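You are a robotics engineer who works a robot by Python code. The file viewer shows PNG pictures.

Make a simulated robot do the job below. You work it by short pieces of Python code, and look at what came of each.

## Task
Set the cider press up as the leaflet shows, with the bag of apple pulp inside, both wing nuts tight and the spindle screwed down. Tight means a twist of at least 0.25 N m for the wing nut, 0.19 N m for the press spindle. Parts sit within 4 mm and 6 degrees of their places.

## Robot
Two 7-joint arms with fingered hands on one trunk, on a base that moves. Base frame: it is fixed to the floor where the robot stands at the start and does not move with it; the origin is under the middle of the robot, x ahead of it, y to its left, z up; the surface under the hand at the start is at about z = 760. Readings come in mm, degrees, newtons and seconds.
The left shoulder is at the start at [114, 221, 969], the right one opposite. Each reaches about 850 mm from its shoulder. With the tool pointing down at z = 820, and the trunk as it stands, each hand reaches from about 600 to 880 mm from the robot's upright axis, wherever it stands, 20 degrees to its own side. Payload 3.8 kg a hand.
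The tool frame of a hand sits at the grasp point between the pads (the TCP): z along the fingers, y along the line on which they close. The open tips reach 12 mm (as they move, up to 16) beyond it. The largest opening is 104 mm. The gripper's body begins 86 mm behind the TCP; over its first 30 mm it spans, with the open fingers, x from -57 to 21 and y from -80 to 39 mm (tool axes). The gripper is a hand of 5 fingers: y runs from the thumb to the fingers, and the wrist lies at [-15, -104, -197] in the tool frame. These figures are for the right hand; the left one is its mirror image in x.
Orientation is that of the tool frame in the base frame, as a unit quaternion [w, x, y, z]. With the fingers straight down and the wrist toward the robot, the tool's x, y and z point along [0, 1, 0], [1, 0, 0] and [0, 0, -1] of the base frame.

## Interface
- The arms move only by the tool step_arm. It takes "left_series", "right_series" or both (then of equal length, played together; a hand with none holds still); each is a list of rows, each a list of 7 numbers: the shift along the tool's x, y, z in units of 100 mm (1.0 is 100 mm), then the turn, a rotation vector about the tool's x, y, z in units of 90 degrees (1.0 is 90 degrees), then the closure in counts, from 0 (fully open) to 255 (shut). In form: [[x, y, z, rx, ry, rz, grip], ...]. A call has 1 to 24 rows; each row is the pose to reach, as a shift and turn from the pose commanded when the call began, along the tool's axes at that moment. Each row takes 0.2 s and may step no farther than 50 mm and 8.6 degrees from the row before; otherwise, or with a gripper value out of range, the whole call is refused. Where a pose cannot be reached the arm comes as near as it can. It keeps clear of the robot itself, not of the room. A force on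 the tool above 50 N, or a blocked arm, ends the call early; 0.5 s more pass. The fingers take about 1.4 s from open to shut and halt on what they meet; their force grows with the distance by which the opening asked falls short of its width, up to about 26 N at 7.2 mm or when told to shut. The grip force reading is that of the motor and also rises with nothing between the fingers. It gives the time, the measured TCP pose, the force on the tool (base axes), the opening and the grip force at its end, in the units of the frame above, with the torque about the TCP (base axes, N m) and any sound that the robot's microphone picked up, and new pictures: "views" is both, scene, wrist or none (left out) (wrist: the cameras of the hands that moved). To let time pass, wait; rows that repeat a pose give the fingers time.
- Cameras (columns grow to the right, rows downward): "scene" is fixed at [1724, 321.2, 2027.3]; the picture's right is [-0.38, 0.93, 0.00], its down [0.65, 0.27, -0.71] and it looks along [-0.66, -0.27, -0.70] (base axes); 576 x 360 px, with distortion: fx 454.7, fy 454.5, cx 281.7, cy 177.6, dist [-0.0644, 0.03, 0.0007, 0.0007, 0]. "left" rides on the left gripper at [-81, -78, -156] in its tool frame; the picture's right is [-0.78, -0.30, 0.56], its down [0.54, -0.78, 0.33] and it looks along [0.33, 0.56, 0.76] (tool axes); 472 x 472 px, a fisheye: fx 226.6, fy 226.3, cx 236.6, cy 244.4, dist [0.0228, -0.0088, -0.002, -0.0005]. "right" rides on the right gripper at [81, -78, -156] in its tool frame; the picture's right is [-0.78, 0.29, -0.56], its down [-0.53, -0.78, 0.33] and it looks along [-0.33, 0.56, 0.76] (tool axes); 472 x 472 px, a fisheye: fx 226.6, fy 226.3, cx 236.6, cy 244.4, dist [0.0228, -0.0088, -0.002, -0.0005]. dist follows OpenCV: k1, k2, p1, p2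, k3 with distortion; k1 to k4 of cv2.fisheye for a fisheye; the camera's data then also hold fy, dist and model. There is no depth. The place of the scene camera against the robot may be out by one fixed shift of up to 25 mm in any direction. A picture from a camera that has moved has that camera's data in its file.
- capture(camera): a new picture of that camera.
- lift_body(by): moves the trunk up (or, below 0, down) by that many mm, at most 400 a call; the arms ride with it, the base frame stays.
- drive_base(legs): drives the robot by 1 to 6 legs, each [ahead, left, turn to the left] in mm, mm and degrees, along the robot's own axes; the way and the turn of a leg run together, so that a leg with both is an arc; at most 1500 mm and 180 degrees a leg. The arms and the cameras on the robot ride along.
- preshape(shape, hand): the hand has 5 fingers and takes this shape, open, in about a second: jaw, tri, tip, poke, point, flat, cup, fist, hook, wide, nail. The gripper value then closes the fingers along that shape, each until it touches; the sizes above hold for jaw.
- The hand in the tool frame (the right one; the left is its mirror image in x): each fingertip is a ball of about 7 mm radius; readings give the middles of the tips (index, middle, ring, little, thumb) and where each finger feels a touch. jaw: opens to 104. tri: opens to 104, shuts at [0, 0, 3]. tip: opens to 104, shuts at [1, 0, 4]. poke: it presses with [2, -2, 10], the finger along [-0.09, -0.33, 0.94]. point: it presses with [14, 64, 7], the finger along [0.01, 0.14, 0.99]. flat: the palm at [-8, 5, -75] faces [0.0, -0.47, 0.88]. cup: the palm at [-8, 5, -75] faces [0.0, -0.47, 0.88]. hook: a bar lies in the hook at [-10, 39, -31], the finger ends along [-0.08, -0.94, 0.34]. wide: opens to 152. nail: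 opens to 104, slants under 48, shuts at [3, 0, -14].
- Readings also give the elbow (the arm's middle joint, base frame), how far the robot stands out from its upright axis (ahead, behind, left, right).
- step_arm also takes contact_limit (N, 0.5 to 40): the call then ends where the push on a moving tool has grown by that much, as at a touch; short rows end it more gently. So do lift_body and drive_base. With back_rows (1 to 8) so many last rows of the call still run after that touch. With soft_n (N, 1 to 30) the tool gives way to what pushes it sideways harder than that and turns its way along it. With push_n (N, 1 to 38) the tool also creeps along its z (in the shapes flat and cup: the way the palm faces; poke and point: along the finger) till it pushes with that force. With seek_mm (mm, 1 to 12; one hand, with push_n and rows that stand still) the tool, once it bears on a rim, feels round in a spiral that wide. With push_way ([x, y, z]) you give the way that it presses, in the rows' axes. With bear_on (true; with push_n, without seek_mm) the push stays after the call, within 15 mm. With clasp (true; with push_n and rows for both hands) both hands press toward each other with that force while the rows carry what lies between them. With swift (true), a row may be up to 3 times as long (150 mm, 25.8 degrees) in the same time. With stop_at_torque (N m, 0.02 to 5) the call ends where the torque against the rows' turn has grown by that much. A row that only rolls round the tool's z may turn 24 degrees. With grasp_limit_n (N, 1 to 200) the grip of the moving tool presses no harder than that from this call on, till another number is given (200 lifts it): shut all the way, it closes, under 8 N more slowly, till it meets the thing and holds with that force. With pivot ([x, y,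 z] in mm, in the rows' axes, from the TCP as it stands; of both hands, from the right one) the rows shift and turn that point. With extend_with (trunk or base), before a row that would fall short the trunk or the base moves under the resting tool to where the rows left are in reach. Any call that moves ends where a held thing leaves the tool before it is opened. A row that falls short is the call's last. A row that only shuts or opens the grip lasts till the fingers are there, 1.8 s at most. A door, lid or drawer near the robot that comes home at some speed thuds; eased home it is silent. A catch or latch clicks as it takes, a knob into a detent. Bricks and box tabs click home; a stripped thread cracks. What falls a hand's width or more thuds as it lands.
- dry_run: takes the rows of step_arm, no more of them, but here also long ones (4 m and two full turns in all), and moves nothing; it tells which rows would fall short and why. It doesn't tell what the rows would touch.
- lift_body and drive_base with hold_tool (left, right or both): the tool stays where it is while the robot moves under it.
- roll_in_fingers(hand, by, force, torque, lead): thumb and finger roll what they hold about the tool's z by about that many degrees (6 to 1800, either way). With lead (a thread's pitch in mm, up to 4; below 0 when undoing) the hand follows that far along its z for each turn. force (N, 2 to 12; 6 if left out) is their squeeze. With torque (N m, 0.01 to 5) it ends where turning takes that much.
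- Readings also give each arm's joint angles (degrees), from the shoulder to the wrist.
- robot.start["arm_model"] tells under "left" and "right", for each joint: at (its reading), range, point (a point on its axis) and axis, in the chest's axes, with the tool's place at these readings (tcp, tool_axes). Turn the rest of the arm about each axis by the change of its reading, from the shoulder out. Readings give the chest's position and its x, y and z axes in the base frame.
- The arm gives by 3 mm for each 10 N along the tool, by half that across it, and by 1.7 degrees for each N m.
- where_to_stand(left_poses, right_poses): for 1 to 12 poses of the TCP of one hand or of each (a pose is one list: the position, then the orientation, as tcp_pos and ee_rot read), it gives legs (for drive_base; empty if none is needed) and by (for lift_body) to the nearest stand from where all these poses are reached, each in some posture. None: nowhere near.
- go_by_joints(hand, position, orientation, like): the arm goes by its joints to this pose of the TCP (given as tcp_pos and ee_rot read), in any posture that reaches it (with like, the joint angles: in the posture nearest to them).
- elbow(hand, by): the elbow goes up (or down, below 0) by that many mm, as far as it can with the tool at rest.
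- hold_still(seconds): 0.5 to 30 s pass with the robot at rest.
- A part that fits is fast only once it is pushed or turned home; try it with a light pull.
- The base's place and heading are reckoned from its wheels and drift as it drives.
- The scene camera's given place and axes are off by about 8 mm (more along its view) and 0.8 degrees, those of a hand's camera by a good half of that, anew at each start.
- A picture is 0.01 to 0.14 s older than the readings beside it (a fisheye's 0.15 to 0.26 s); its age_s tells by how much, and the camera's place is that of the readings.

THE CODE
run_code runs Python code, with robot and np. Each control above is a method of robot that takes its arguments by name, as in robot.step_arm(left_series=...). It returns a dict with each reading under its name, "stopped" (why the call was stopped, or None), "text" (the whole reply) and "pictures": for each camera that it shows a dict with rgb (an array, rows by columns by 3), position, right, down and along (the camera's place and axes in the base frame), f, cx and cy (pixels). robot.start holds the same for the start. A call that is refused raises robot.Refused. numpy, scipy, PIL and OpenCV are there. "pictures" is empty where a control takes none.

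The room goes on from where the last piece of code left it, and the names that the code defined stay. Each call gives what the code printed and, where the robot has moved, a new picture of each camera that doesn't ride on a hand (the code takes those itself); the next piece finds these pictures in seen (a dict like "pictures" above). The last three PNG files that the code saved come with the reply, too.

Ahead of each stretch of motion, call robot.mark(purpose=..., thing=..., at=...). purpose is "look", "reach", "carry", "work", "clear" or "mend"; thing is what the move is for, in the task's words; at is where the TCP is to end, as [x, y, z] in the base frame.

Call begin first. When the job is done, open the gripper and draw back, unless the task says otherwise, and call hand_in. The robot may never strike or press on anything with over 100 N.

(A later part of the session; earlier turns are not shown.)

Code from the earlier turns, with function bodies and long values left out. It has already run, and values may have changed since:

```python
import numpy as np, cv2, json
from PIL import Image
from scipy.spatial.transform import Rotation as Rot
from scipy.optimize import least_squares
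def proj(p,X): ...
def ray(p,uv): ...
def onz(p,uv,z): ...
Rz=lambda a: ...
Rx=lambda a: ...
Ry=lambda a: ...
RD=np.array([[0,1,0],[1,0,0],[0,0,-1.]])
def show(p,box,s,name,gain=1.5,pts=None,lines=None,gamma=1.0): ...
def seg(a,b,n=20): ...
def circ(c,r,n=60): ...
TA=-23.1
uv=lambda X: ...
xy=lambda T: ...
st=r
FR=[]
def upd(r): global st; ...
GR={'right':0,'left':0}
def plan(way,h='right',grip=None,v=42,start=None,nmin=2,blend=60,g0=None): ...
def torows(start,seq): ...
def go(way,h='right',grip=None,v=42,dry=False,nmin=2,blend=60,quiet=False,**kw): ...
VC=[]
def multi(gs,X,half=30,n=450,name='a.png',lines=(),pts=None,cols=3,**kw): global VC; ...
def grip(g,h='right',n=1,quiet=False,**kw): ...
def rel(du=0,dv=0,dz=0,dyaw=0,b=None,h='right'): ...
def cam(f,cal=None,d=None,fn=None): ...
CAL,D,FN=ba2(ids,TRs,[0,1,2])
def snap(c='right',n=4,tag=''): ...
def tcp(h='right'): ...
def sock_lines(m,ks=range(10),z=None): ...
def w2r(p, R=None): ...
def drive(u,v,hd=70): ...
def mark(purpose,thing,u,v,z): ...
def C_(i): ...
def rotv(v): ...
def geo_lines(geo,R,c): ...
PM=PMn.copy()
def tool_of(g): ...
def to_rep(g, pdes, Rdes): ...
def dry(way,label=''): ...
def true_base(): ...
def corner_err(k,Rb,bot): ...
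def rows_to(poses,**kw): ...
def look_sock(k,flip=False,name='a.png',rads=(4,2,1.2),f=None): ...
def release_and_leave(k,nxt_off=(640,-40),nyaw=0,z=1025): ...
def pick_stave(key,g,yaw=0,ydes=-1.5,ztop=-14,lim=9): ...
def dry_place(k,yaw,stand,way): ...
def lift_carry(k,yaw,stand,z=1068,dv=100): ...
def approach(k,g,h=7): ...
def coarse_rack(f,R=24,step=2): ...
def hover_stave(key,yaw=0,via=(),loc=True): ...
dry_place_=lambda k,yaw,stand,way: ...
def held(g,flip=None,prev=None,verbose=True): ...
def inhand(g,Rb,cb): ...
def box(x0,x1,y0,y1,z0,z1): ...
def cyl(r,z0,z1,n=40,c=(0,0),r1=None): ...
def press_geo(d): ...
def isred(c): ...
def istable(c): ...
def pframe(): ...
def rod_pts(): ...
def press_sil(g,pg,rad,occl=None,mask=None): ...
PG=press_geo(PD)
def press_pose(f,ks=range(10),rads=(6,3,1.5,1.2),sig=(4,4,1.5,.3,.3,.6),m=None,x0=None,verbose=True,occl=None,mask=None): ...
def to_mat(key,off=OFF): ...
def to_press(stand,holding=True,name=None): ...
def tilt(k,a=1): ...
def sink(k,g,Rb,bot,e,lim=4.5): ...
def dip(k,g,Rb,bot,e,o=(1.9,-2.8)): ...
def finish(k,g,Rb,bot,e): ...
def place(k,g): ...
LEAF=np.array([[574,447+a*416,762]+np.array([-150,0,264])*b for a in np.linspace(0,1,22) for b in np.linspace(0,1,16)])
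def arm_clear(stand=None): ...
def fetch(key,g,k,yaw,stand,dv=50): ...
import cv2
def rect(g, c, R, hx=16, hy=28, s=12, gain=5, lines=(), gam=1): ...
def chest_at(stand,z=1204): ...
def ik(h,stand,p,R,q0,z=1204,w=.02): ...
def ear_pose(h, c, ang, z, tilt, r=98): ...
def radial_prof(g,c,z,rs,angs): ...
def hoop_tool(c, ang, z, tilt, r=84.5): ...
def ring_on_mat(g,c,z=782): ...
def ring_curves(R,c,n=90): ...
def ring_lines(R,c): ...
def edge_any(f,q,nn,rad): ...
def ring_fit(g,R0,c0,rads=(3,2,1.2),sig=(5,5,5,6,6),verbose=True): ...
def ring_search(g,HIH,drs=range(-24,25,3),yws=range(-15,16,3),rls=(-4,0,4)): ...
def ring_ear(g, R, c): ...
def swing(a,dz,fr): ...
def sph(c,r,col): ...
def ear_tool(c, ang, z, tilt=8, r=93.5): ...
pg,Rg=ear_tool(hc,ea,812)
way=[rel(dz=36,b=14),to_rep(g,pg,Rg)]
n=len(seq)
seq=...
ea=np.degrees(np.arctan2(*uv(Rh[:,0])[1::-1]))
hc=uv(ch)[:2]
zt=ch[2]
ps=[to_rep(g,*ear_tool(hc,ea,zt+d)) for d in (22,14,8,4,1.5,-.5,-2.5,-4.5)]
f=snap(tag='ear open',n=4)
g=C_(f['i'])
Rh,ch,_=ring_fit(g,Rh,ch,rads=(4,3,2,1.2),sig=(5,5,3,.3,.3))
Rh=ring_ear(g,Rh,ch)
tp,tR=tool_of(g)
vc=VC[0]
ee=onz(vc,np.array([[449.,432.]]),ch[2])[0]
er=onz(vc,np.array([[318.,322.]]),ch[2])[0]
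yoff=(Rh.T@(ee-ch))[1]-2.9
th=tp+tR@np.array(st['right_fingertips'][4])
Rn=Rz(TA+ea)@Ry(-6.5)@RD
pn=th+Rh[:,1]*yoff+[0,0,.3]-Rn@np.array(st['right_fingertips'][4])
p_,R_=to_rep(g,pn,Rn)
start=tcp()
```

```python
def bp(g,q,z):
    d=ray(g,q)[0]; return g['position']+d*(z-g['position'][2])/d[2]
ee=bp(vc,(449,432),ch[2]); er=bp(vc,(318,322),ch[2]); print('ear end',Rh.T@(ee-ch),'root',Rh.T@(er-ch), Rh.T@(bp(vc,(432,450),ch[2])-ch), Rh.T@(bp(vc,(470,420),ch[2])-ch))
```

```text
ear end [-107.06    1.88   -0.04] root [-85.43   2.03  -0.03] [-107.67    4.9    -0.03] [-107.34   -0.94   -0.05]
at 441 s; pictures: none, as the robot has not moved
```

```python
yoff=-1.0
th=tp+tR@np.array(st['right_fingertips'][4]); Rn=Rz(TA+ea)@Ry(-6.5)@RD
pn=th+Rh[:,1]*yoff+[0,0,.3]-Rn@np.array(st['right_fingertips'][4]); assert np.linalg.norm(pn-tp)<4
p_,R_=to_rep(g,pn,Rn); start=tcp()
upd(robot.step_arm(right_series=torows(start,[(p_,R_,155)]))); GR['right']=155
grip(255,grasp_limit_n=26)
f=snap(tag='ear gripped',n=4); FN[f['i']]=FN[g['i']].copy(); g=C_(f['i'])
Rh,ch,_=ring_fit(g,Rh,ch,rads=(4,3,2,1.2),sig=(5,5,3,2,2)); Rh=ring_ear(g,Rh,ch); tp,tR=tool_of(g); print('tips',[np.round(Rh.T@(tp+tR@np.array(st['right_fingertips'][j])-ch),1) for j in (0,1,4)])
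multi([g],ch-97*Rh[:,0]+[0,0,-5],45,800,'a.png',gain=1.8,lines=ring_lines(Rh,ch),pts=[tp+tR@np.array(t) for t in st['right_fingertips']])
```

```text
t 443.0 stop None | uv [ 735.6 -361.5  784.9] yaw -23.5 zaxis [ 0.1  -0.05 -0.99] F [-0.4, 0.4, 0.2] T [0.05, 0.05, -0.08] open 17.5 gf 26.1
   q [-25.9, 25.0, 34.3, 112.8, -6.7, -89.0, 80.6] elbow [ 431. -595.  962.] base [-80.1, -442.8, 53.7] chestz 1197.6
   >> right_touch: [[9.9, 10.6, 4.4], [-10.6, 10.3, 3.3], -, -, [0.0, -16.2, 3.7]]
   >> right joints allow a turn about the tool's z of: [170.0, -80.0]
   tips [9.0, 15.0, 3.9] [-8.9, 15.5, 4.2] [0.2, -20.2, 3.7]
ring fit [-6.09 12.73 12.26  0.36  3.22] n 80 med 0.44 score 28.8 normal uv [ 0.05 -0.03  1.  ] c [ 739.1 -486.3  799.2]
tips [array([-61.9,   7.3, -22.3]), array([-61.8, -10.6, -22.4]), array([-96.8,  -0.8, -28.1])]
at 443 s; pictures: scene, a.png
```

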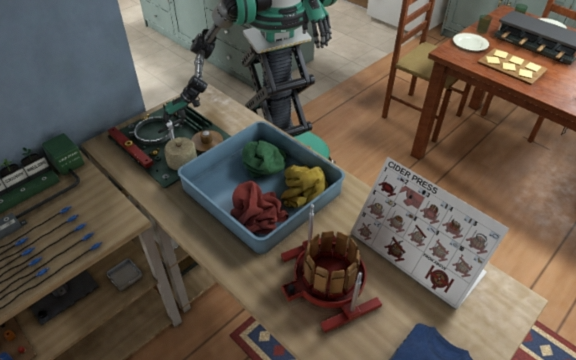

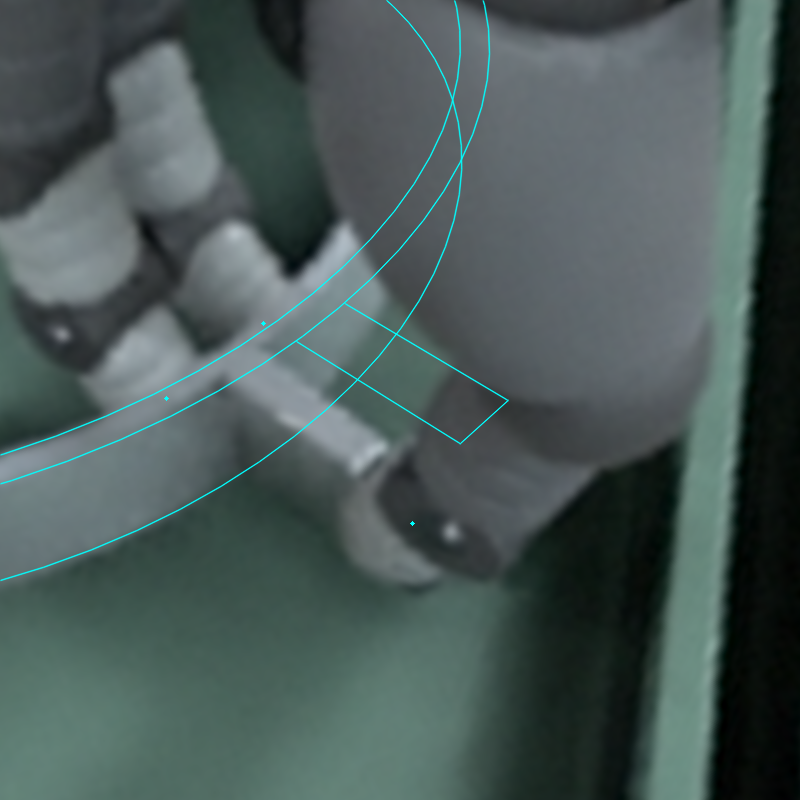

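```python
show(f,(0,0,472,472),2.2,'a.png',gain=1.7)
```

```text
at 443 s; pictures: a.png
```

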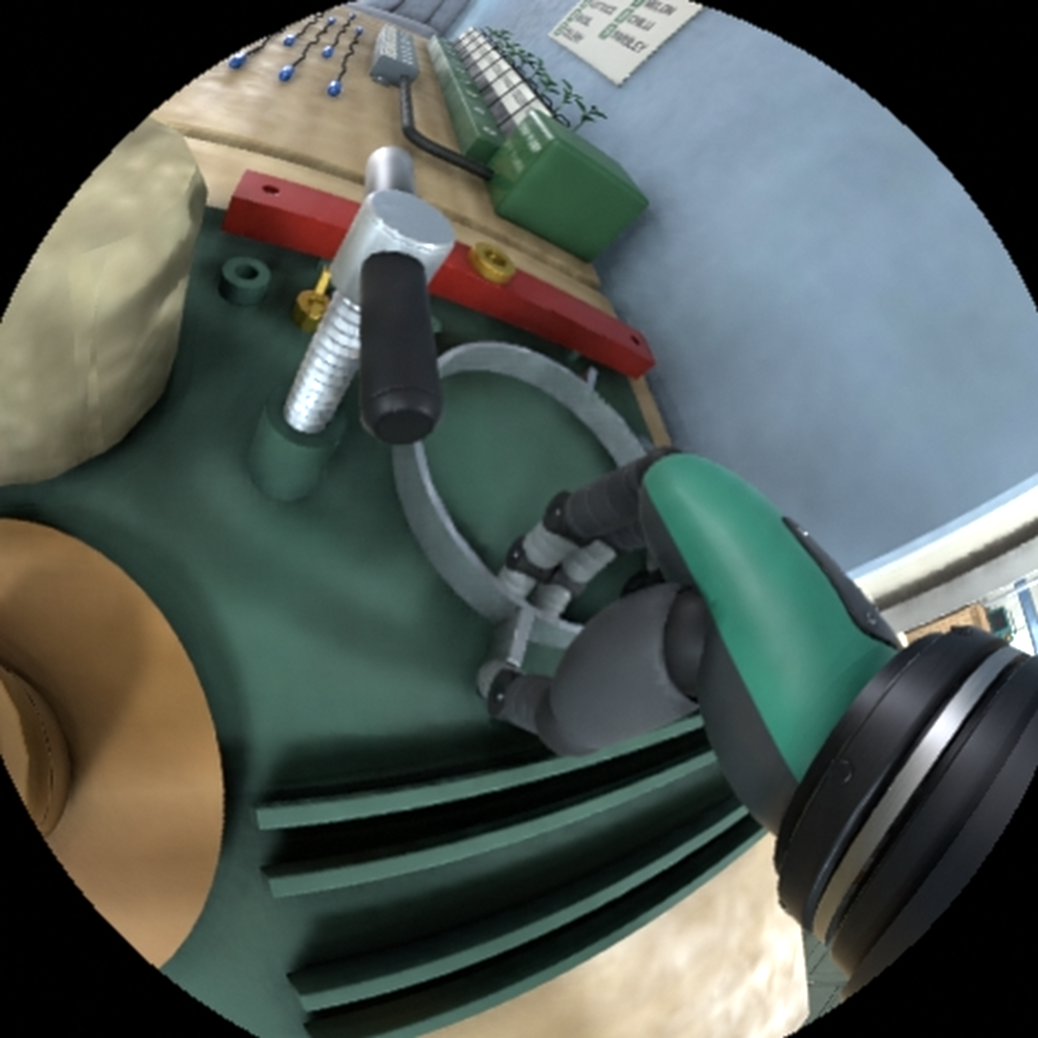

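```python
HM3=np.zeros((472,472),np.uint8); cv2.fillPoly(HM3,[(np.array([(494,580),(506,538),(552,486),(660,438),(760,485),(900,625),(1038,600),(1038,1038),(775,900),(700,722),(560,762),(474,700),(480,655),(545,660),(586,622),(575,618),(540,613),(503,598)])/2.2).astype(np.int32)],1)
def ring_pts(R,c,camp,n=120):
    a=np.radians(np.arange(n)*360/n+1.5); d=np.c_[np.cos(a),np.sin(a),0*a]; t=np.c_[-np.sin(a),np.cos(a),0*a]
    o=R.T@(camp-c); s=(d@o-83); out=s>0; bot=d*np.where(out,85,81)[:,None]+[0,0,-20]
    L=np.vstack([d*85,d*81,bot]); ok=np.r_[np.ones(2*n,bool),np.abs(s)>25]&np.tile(np.abs(d[:,1])>.08,3)
    E=np.array([[x*sg,y,0] for sg in (1,-1) for x in (89,93,97,101,105) for y in (-3,3)])
    return np.vstack([L[ok],E]),np.vstack([np.vstack([t,t,t])[ok],np.tile([1,0,0],(len(E),1))])
def ring_fit2(g,R0,c0,rads=(3,2,1.2),sig=(2,3,2,4,6,3),piv=(-81,0,-6),verbose=True,mask=None):
    f=FR[g['i']]; x=np.zeros(6); sig=np.array(sig,float); piv=np.array(piv,float); mask=HM3 if mask is None else mask
    def unp(x): R=R0@rotv(x[3:]); return R,c0+R0@(x[:3]+piv)-R@piv
    for rad in rads:
        R,c=unp(x); L,Tn=ring_pts(R,c,g['position']); X=L@R.T+c; q0=proj(g,X); t=proj(g,X+Tn@R.T)-q0; t/=np.linalg.norm(t,axis=1,keepdims=True); nn=np.c_[t[:,1],-t[:,0]]
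        q,sc=edge_any(f,q0,nn,rad); qi=np.clip(q0.round().astype(int),0,471)
        ok=(sc>5)&(np.linalg.norm(q-[236.6,244.4],axis=1)<226)&(q.max(1)<466)&(mask[qi[:,1],qi[:,0]]==0); w=np.sqrt(np.minimum(sc[ok],30)/30)
        def fun(x):
            R,c=unp(x); r=((proj(g,L[ok]@R.T+c)-q[ok])*nn[ok]).sum(1)/max(.35,rad/4); return np.r_[w*np.sign(r)*np.sqrt(2*np.log1p(r*r/2)),x/sig*2]
        sol=least_squares(fun,x); x=sol.x
    R,c=unp(x); r=np.abs(sol.fun[:-6]/w); score=float((w*w*(r<1)).sum())
    if verbose: print('ring fit',x.round(2),'n',ok.sum(),'med',round(float(np.median(r))*.35,2),'score',round(score,1),'normal uv',uv(R[:,2]).round(3),'c',uv(c).round(1),'ear yaw',round(np.degrees(np.arctan2(*uv(R[:,0])[1::-1])),1))
    return R,c,score
def ring_lines(R,c):
    L=[circ([0,0,0],85,90),circ([0,0,0],81,90),circ([0,0,-20],81,90),circ([0,0,-20],85,90)]
    for s in (1,-1): L.append(np.array([[s*85,3,0],[s*107.5,3,0],[s*107.5,-3,0],[s*85,-3,0]]))
    return [l@R.T+c for l in L]
def ring_held(g,HIH,drs=(0,),yws=(0,),rls=(0,),show_=True):
    tp,tR=tool_of(g); R0=tR@HIH[0]; c0=tp+tR@HIH[1]; piv=np.array([-88,0,-7.]); S=[]
    for dr in drs:
        for yw in yws:
            for rl in rls:
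                R=R0@Ry(dr)@Rz(yw)@Rx(rl); S.append(ring_fit2(g,R,c0+R0@piv-R@piv,verbose=False))
    b=max(S,key=lambda s:s[2]); R,c,_=ring_fit2(g,b[0],b[1],rads=(1.5,1.2))
    print('   tips',[np.round(R.T@(tp+tR@np.array(st['right_fingertips'][j])-c),1) for j in (0,1,4)])
    if show_: multi([g],c-30*R[:,0],125,900,'a.png',gain=1.8,lines=ring_lines(R,c))
    return R,c
tp,tR=tool_of(g); R0=Rz(TA+ea); c0=tp+tR@[0,10.7,4]+R0@[80.5,0,5.3]; HIH=(tR.T@R0,tR.T@(c0-tp))
Rh,ch=ring_held(g,HIH,yws=(-3,0,3)); HIH=(tR.T@Rh,tR.T@(ch-tp)); HIH0=HIH
import shutil; shutil.copy('a.png','b.png')
mark('carry','hoop',679,556,930)
go([rel(dz=40)],v=12,quiet=True); print(st['stopped'],st['right_force'],st['right_ft_torque'],st['right_touch'],st['right_opening'])
f=snap(tag='hoop lifted2',n=4); FN[f['i']]=FN[g['i']].copy(); g=C_(f['i'])
Rh,ch=ring_held(g,HIH,drs=(0,3,6,9,12),yws=(-2,2))
```

```text
ring fit [ 0.4  -0.22 -0.53  0.02 -0.11  0.09] n 183 med 0.16 score 124.5 normal uv [-0.01  0.    1.  ] c [ 752.  -497.9  784.2] ear yaw -30.9
   tips [array([-80.3,   9.2,  -3.3]), array([-79.7,  -8.7,  -3.4]), array([-115.2,    0.2,   -7. ])]
None [1.1, 0.9, -3.4] [0.18, 0.18, 0.02] [[9.7, 12.9, 2.7], [-8.5, 12.4, 4.6], None, None, [-0.9, -14.7, 3.4]] 17.3
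ring fit [ 0.13  0.01 -0.15  0.02 -0.01 -0.02] n 212 med 0.19 score 135.1 normal uv [ 0.06 -0.08  0.99] c [ 752.6 -496.3  814.2] ear yaw -29.2
   tips [array([-80. ,   7.9,  -2. ]), array([-80. ,  -7.8,  -2.6]), array([-115.6,   -0.3,   -6.7])]
at 444 s; pictures: scene, b.png, a.png
```

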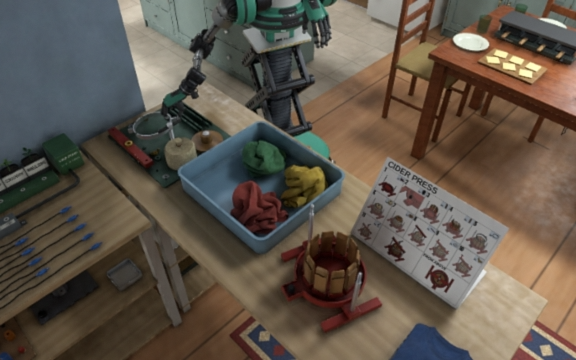

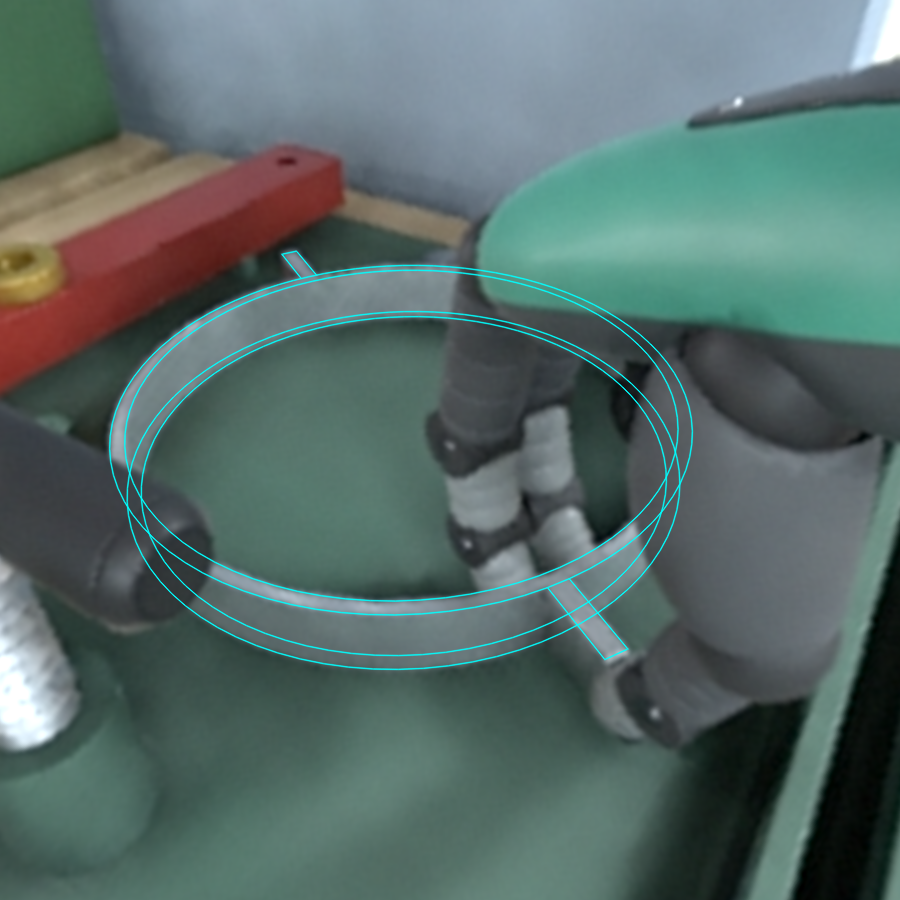

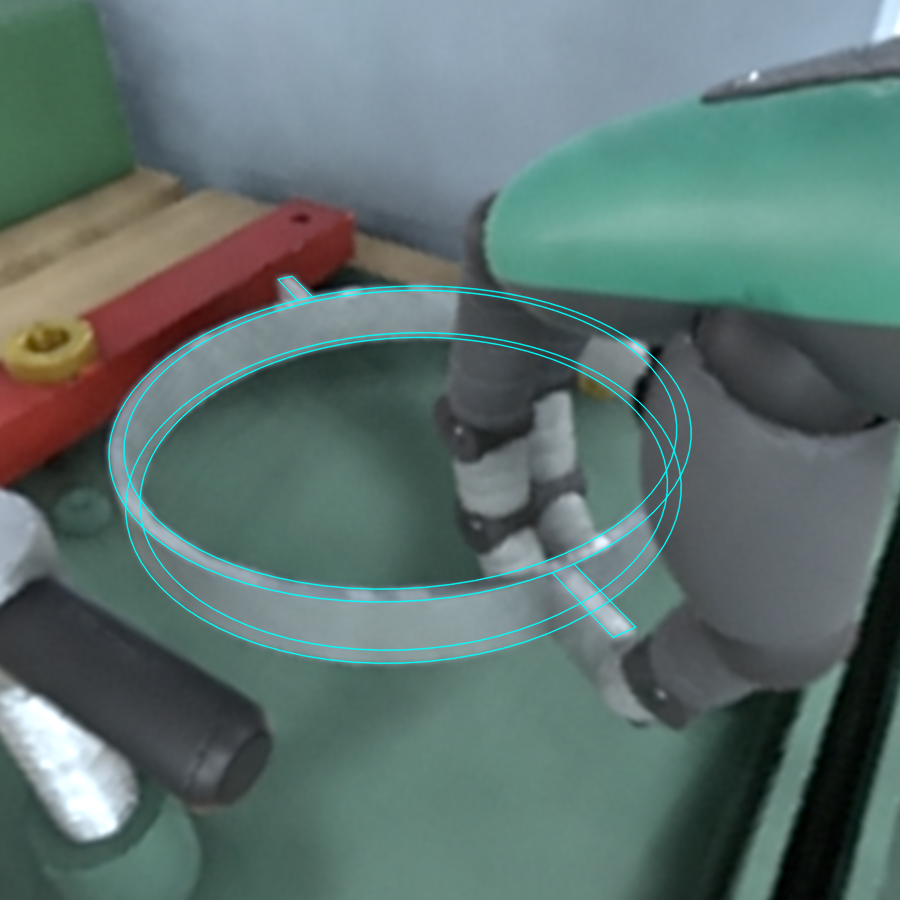

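```python
tp,tR=tool_of(g); HIH=(tR.T@Rh,tR.T@(ch-tp)); print(st['right_fingertips'])
upd(robot.hold_still(seconds=2)); print(st['right_force'],st['right_ft_torque'],st['right_touch'],st['right_opening'],st['right_fingertips'])
f=snap(tag='hoop lifted3',n=4); FN[f['i']]=FN[g['i']].copy(); g=C_(f['i'])
Rh,ch=ring_held(g,HIH,drs=(0,2),show_=False); tp,tR=tool_of(g); H2=(tR.T@Rh,tR.T@(ch-tp)); print(Rot.from_matrix(HIH[0].T@H2[0]).as_rotvec(degrees=True),H2[1]-HIH[1]); HIH=H2
```

```text
[[7.8, 16.2, 4.0], [-7.9, 16.3, 5.2], [-24.4, -4.0, -66.1], [-37.2, -5.2, -70.6], [-1.0, -19.5, 1.8]]
[0.1, 0.9, -3.4] [0.16, 0.14, 0.0] [[8.5, 11.9, 3.3], [-12.2, 11.0, 3.1], None, None, [-0.3, -14.5, 2.9]] 18.1 [[6.1, 15.8, 3.8], [-11.0, 15.6, 4.1], [-24.4, -4.0, -66.1], [-37.2, -5.2, -70.6], [0.2, -19.7, 1.7]]
ring fit [-0.48  0.47  0.82 -0.4   0.18 -0.31] n 145 med 0.38 score 59.5 normal uv [ 0.09 -0.04  0.99] c [ 751.4 -499.2  816. ] ear yaw -32.3
   tips [array([-80.7,   4.8,  -4.4]), array([-80.4, -12.3,  -4.8]), array([-115.7,   -2.1,   -9.9])]
[-2.34  0.5  -3.02] [-2.7   0.46 -2.04]
at 446 s; pictures: scene
```

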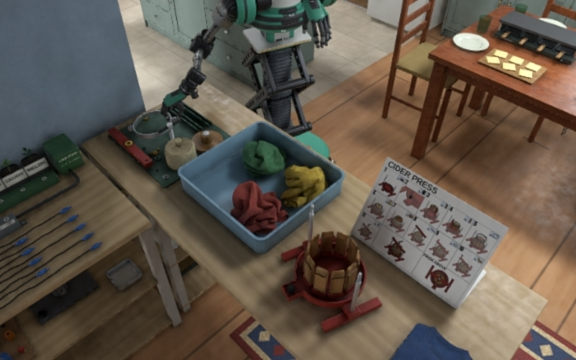

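```python
Rh,ch=ring_held(g,HIH,drs=(-3,0,3,6),yws=(-4,-2,0,2),rls=(-3,0,3))
shutil.copy('a.png','b.png')
caps=[robot.capture(camera='right') for i in range(4)]
print([c.get('time_s') for c in caps])
ims=[cv2.resize(np.clip(x[120:350,150:330].astype(np.float32)*1.8,0,255).astype(np.uint8),None,fx=2.6,fy=2.6,interpolation=cv2.INTER_CUBIC) for x in [FR[f['i']-1]['rgb'],f['rgb']]+[c['pictures']['right']['rgb'] for c in caps]]
Image.fromarray(np.vstack([np.hstack(ims[:3]),np.hstack(ims[3:])])).save('a.png')
```

```text
ring fit [ 0.29 -0.14 -0.35  0.02 -0.09  0.07] n 193 med 0.18 score 124.0 normal uv [ 0.07 -0.05  1.  ] c [ 749.  -502.7  814.4] ear yaw -33.5
   tips [array([-81. ,   7.1,  -1.6]), array([-80.3,  -9.9,  -1.6]), array([-115.9,   -0.6,   -6.3])]
[None, None, None, None]
at 446 s; pictures: b.png, a.png
```

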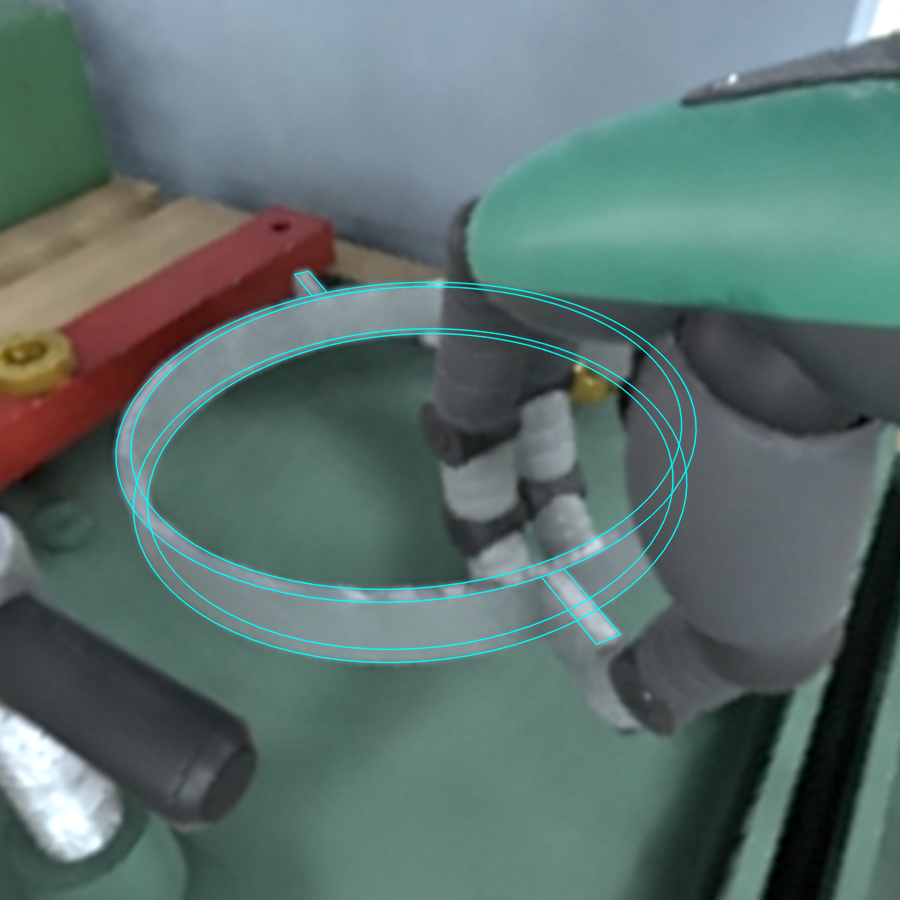

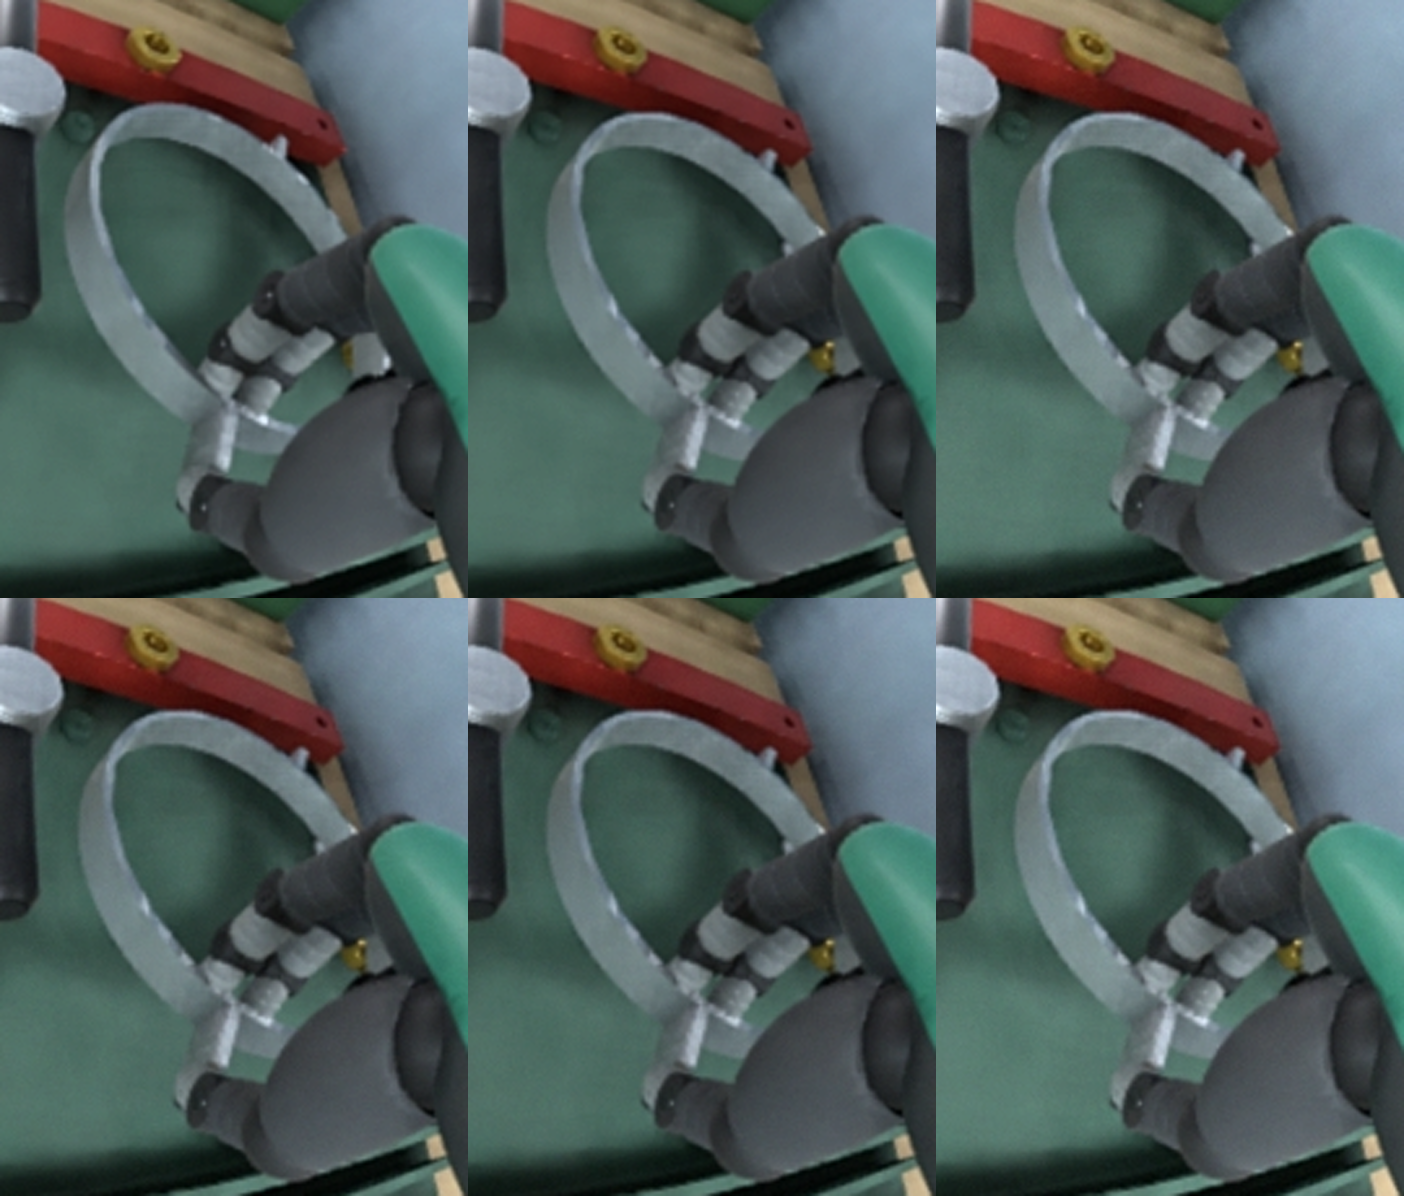

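```python
mark('mend','hoop',668,-447,780)
tp,tR=tool_of(g); HIH=(tR.T@Rh,tR.T@(ch-tp))
go([rel(dz=-14,b=0),rel(dz=-39.5)],v=13,quiet=True); print(st['stopped'],st['right_force'],st['right_touch'])
grip(165,quiet=True)
f=snap(tag='ear open2',n=4); FN[f['i']]=FN[g['i']].copy(); g=C_(f['i'])
Rh,ch=ring_held(g,HIH0,drs=(0,),yws=(-4,-2,0,2),rls=(0,)); tp,tR=tool_of(g); print(uv(tp),st['right_touch'],st['right_fingertips'])
multi([g],ch-97*Rh[:,0]+[0,0,-5],45,800,'b.png',gain=1.8,lines=ring_lines(Rh,ch),pts=[tp+tR@np.array(t) for t in st['right_fingertips']])
```

```text
None [-0.4, 0.2, -1.5] [[8.0, 11.5, 4.7], [-11.3, 10.7, 2.8], None, None, [-0.7, -15.7, 2.5]]
ring fit [ 0.15 -0.08 -0.22  0.04 -0.04  0.04] n 188 med 0.18 score 128.7 normal uv [-0. -0.  1.] c [ 750.7 -499.6  784.2] ear yaw -32.8
   tips [array([-70.5,  10. ,  -0.7]), array([-70.7,  -7.5,   0.2]), array([-122.1,   -0.5,   -6.4])]
Traceback (most recent call last):
  File "code167", line 6, in <module>
    Rh,ch=ring_held(g,HIH0,drs=(0,),yws=(-4,-2,0,2),rls=(0,)); tp,tR=tool_of(g); print(uv(tp),st['right_touch'],st['right_fingertips'])
                                                                                              ~~^^^^^^^^^^^^^^^
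KeyError: 'right_touch'
at 449 s; pictures: scene, a.png
```

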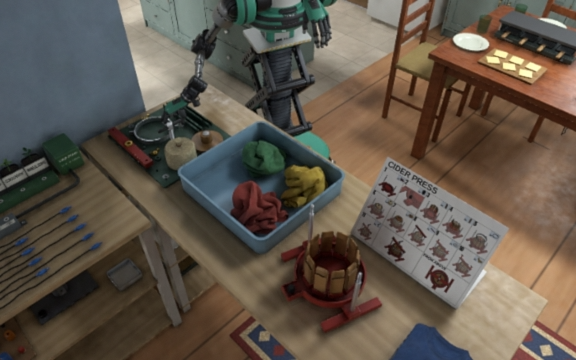

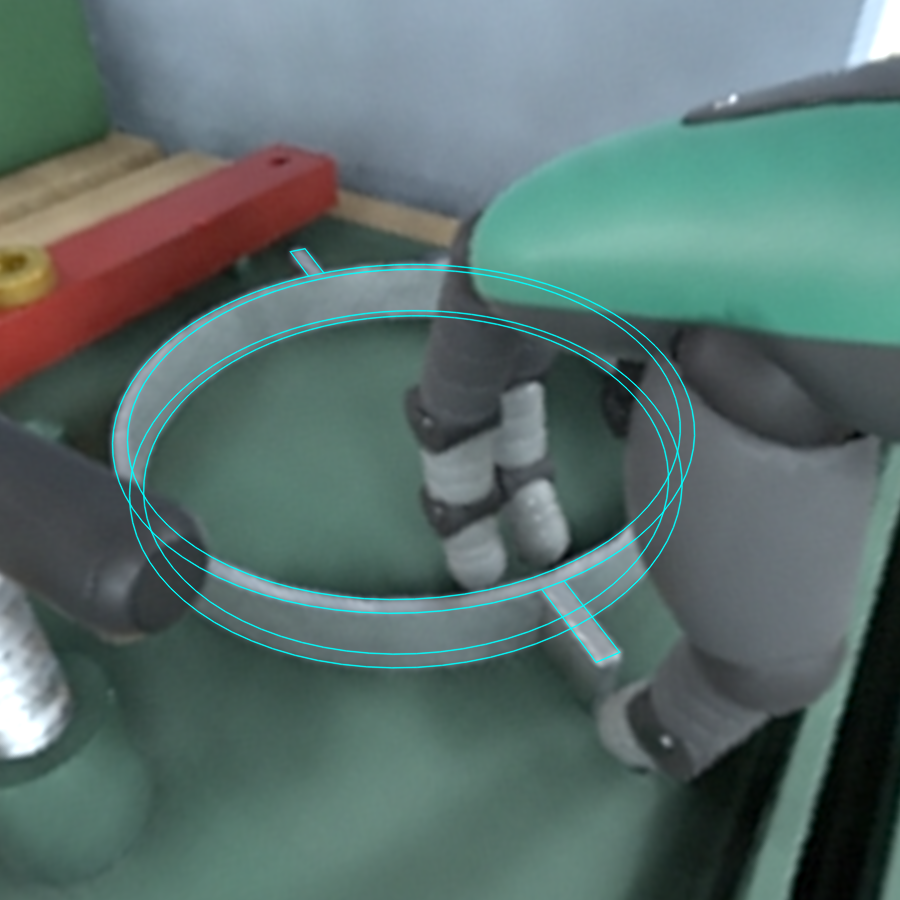

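```python
tp,tR=tool_of(g); ea=np.degrees(np.arctan2(*uv(Rh[:,0])[1::-1])); t5=np.array(st['right_fingertips'][4]); print(uv(tp),t5)
Rn=Rz(TA+ea)@Ry(-2)@RD
ps=[to_rep(g,ch+Rh@[-122.1,.6,z]-Rn@t5,Rn) for z in (-5.8,-6.8,-8,-9.2)]
rows_to(ps,contact_limit=2); print(st.get('right_touch'))
grip(255,grasp_limit_n=22,quiet=True); print(st.get('right_touch'),st['right_force'],st['right_fingertips'])
f=snap(tag='ear gripped2',n=3); FN[f['i']]=FN[g['i']].copy(); g=C_(f['i']); tp,tR=tool_of(g)
Rh,ch=ring_held(g,(tR.T@Rh,tR.T@(ch-tp)),yws=(-2,0,2)); HIH=(tR.T@Rh,tR.T@(ch-tp)); HIH0=HIH
```

```text
[ 670.52 -447.11  784.11] [ -0.1 -26.9   3.6]
    stopped in row 4 (right hand F [-0.5, 0.0, 1.5] z 782.0 []
[None, None, None, None, [3.5, -29.2, 12.0]]
[[10.6, 11.4, 3.7], [-9.1, 10.8, 3.7], None, None, [-0.1, -15.8, 2.6]] [0.2, 0.4, -0.4] [[8.6, 15.2, 4.4], [-7.9, 15.2, 3.7], [-25.1, -7.4, -61.1], [-36.4, -8.2, -67.5], [0.1, -19.7, 3.2]]
ring fit [ 0.15 -0.12 -0.25  0.03 -0.05  0.06] n 200 med 0.18 score 139.3 normal uv [-0.01  0.    1.  ] c [ 750.1 -501.2  783. ] ear yaw -32.8
   tips [array([-80.2,   8.9,  -8. ]), array([-80.3,  -7.6,  -7.2]), array([-115.1,    0.5,   -7.5])]
at 452 s; pictures: scene, a.png
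```

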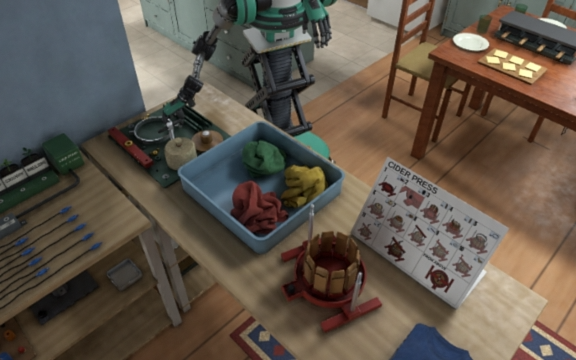

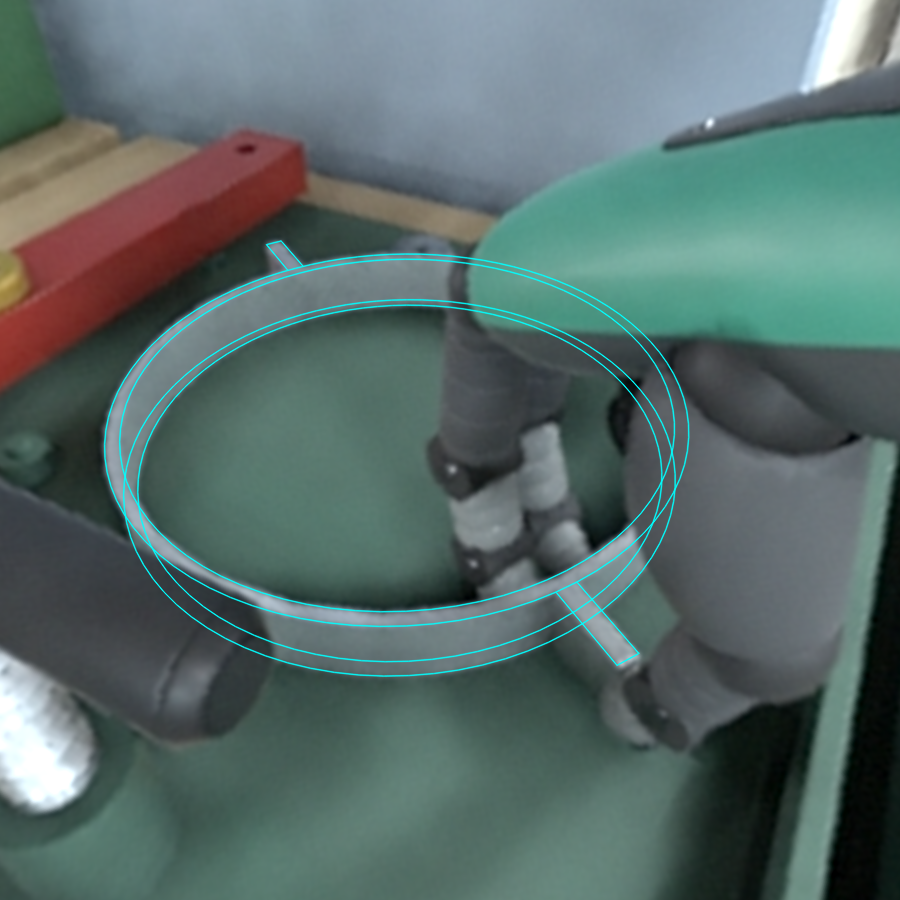

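```python
mark('carry','hoop',679,556,930)
go([rel(dz=50)],v=14,quiet=True); print(st['stopped'],st['right_force'],st['right_ft_torque'],st.get('right_touch'),st['right_fingertips'])
f=snap(tag='hoop lifted4',n=4); FN[f['i']]=FN[g['i']].copy(); g=C_(f['i'])
Rh,ch=ring_held(g,HIH,drs=(2,5,8,11,14),yws=(-3,0,3)); tp,tR=tool_of(g); HIH=(tR.T@Rh,tR.T@(ch-tp)); print('lowest',(ring_curves(Rh,ch)[0][:,2]).min())
```

```text
None [-0.2, 0.4, -2.3] [0.17, 0.18, 0.01] [[8.0, 12.4, 3.8], [-9.6, 12.4, 4.1], None, None, [-1.0, -14.0, 3.1]] [[8.5, 15.9, 3.3], [-8.9, 17.5, 5.2], [-25.9, -4.8, -65.6], [-36.9, -5.6, -70.7], [-1.0, -19.8, 2.4]]
ring fit [ 0.26 -0.16 -0.31  0.02 -0.06  0.09] n 192 med 0.2 score 119.2 normal uv [ 0.11 -0.1   0.99] c [ 751.3 -499.8  819.4] ear yaw -31.9
   tips [array([-80.9,   8.9,  -4.7]), array([-79.3,  -8.6,  -5.7]), array([-116.4,   -0.2,   -9.5])]
lowest 787.6967880660804
at 454 s; pictures: scene, a.png
```

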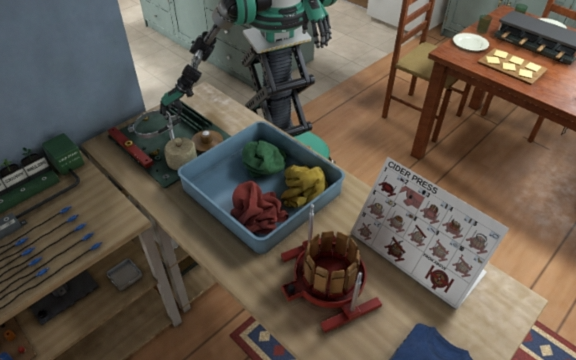

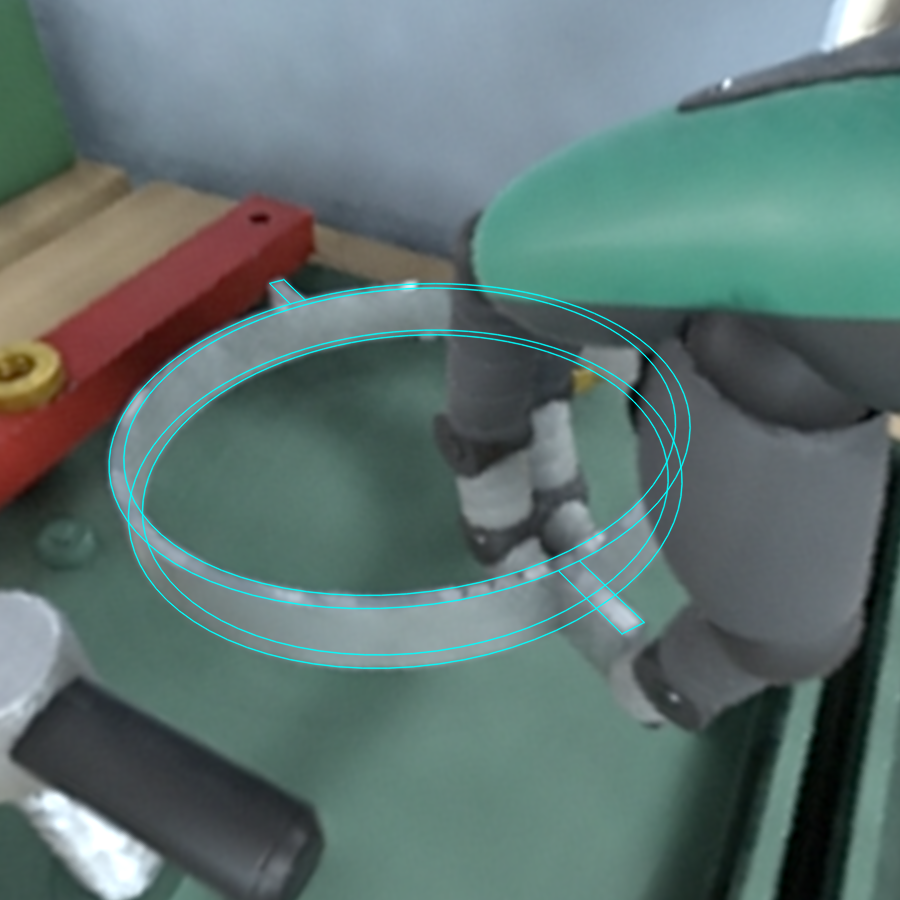

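```python
PC=uv([PM[0],PM[1],0])[:2]; SP=PM[2]-TA; print(PC,SP)
S=(-60,380); b=true_base(); tgt=PC-93.5*np.array([np.cos(np.radians(SP)),np.sin(np.radians(SP))]); t=tgt-S+b[:2]
Rt=Rz(TA+SP)@Ry(-3)@RD
way=[rel(dz=130,b=40),w2r(xy([*t,1072]),Rt)]
dry(way+[w2r(xy([*t,935]),Rt)])
go(way,v=27,quiet=True); print(st['stopped'],st['right_force'],st.get('right_touch'),st['right_joint angles'],st['right_fingertips']); arm_clear(S)
q,er,P_=ik('right',(S[0],S[1],70),xy([*tgt,935]),Rt,st['right_joint angles']); A=np.vstack([seg(P_[1],P_[3]),seg(P_[3],P_[5])]); print('low pose',q.round(),P_[3].round(),np.linalg.norm(A[:,None]-LEAF[None],axis=2).min())
f=snap(tag='hoop high',n=3); FN[f['i']]=FN[g['i']].copy(); g=C_(f['i'])
Rh,ch=ring_held(g,HIH,drs=(-2,0,2,5),yws=(-4,-2,0,2,4)); tp,tR=tool_of(g); H2=(tR.T@Rh,tR.T@(ch-tp)); print(Rot.from_matrix(HIH[0].T@H2[0]).as_rotvec(degrees=True)); HIH=H2
```

```text
[768.92 525.27] -19.211087014208374
 10 every row is in reach
None [0.5, 0.3, -2.4] [[9.7, 12.0, 3.6], [-10.0, 12.5, 3.8], None, None, [-0.4, -14.9, 3.7]] [-14.6, 96.9, 26.0, 90.5, 55.9, -96.2, 88.0] [[9.1, 15.7, 5.0], [-9.2, 16.8, 4.6], [-25.9, -4.8, -65.6], [-36.9, -5.6, -70.7], [-1.0, -19.8, 2.4]]
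elbow [ 441.  279. 1228.] to leaflet 231 lowest over table 1224
low pose [-29.  95.  18.  90.  54. -77. 101.] [ 438.  292. 1219.] 165.3762637371476
ring fit [-0.28  0.3   0.35 -0.06  0.07 -0.21] n 195 med 0.22 score 84.4 normal uv [ 0.12 -0.05  0.99] c [ 858.5 -303.8 1063.9] ear yaw -18.5
   tips [array([-79.7,   9. ,  -6.9]), array([-79. ,  -9.3,  -6.1]), array([-115.2,   -0.7,  -11.1])]
[-1.15  1.51 -0.19]
at 458 s; pictures: scene, a.png
```

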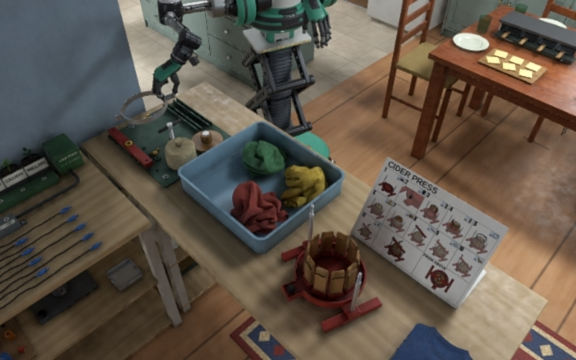

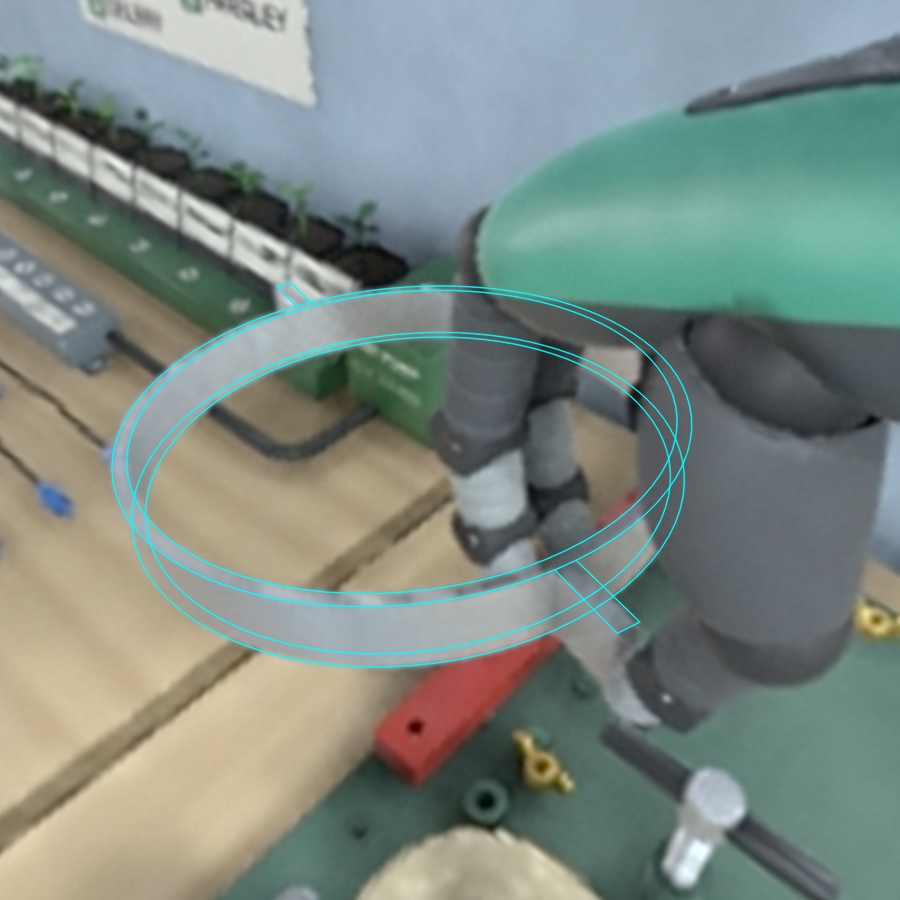

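```python
drive(*S); f=snap(tag='press hoop',n=4); g=cam(f); print(st.get('right_touch'),st['right_fingertips'])
Rh,ch=ring_held(g,HIH,drs=(-2,0,2,5),yws=(-4,-2,0,2,4),show_=False); tp,tR=tool_of(g); H2=(tR.T@Rh,tR.T@(ch-tp)); print(Rot.from_matrix(HIH[0].T@H2[0]).as_rotvec(degrees=True)); HIH=H2
multi([g],np.r_[PM[:2],880],190,1000,'a.png',gain=2,lines=sock_lines(PM)+geo_lines(PG[1:4],*pframe())+ring_lines(Rh,ch))
```

```text
t 464.6 stop None | uv [ 620.3  654.2 1073.3] yaw -11.7 zaxis [ 0.06 -0.02 -1.  ] F [0.3, 0.0, -2.5] T [0.18, 0.18, 0.03] open 17.2 gf 21.9
   q [-13.2, 93.8, 25.8, 89.9, 53.5, -95.6, 86.0] elbow [ 423.  337. 1216.] base [65.0, 384.5, 54.4] chestz 1200.6
   >> right_touch: [[9.9, 12.3, 3.4], [-9.4, 12.5, 4.0], -, -, [0.9, -15.2, 3.1]]
base [-91.07 379.17  77.5 ] sid 24
[[9.9, 12.3, 3.4], [-9.4, 12.5, 4.0], None, None, [0.9, -15.2, 3.1]] [[9.1, 15.7, 5.0], [-10.4, 15.8, 4.1], [-25.9, -4.8, -65.6], [-36.9, -5.6, -70.7], [-0.3, -20.8, 3.1]]
ring fit [-0.17 -0.1   0.14  0.02  0.03  0.07] n 199 med 0.19 score 130.2 normal uv [ 0.13 -0.04  0.99] c [ 768.1  542.7 1063.9] ear yaw -18.7
   tips [array([-79.6,  10. ,  -6.1]), array([-79.7,  -9.5,  -5.2]), array([-115.8,    0.6,  -11.4])]
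[-0.74  0.21 -0.79]
at 465 s; pictures: scene, a.png
```

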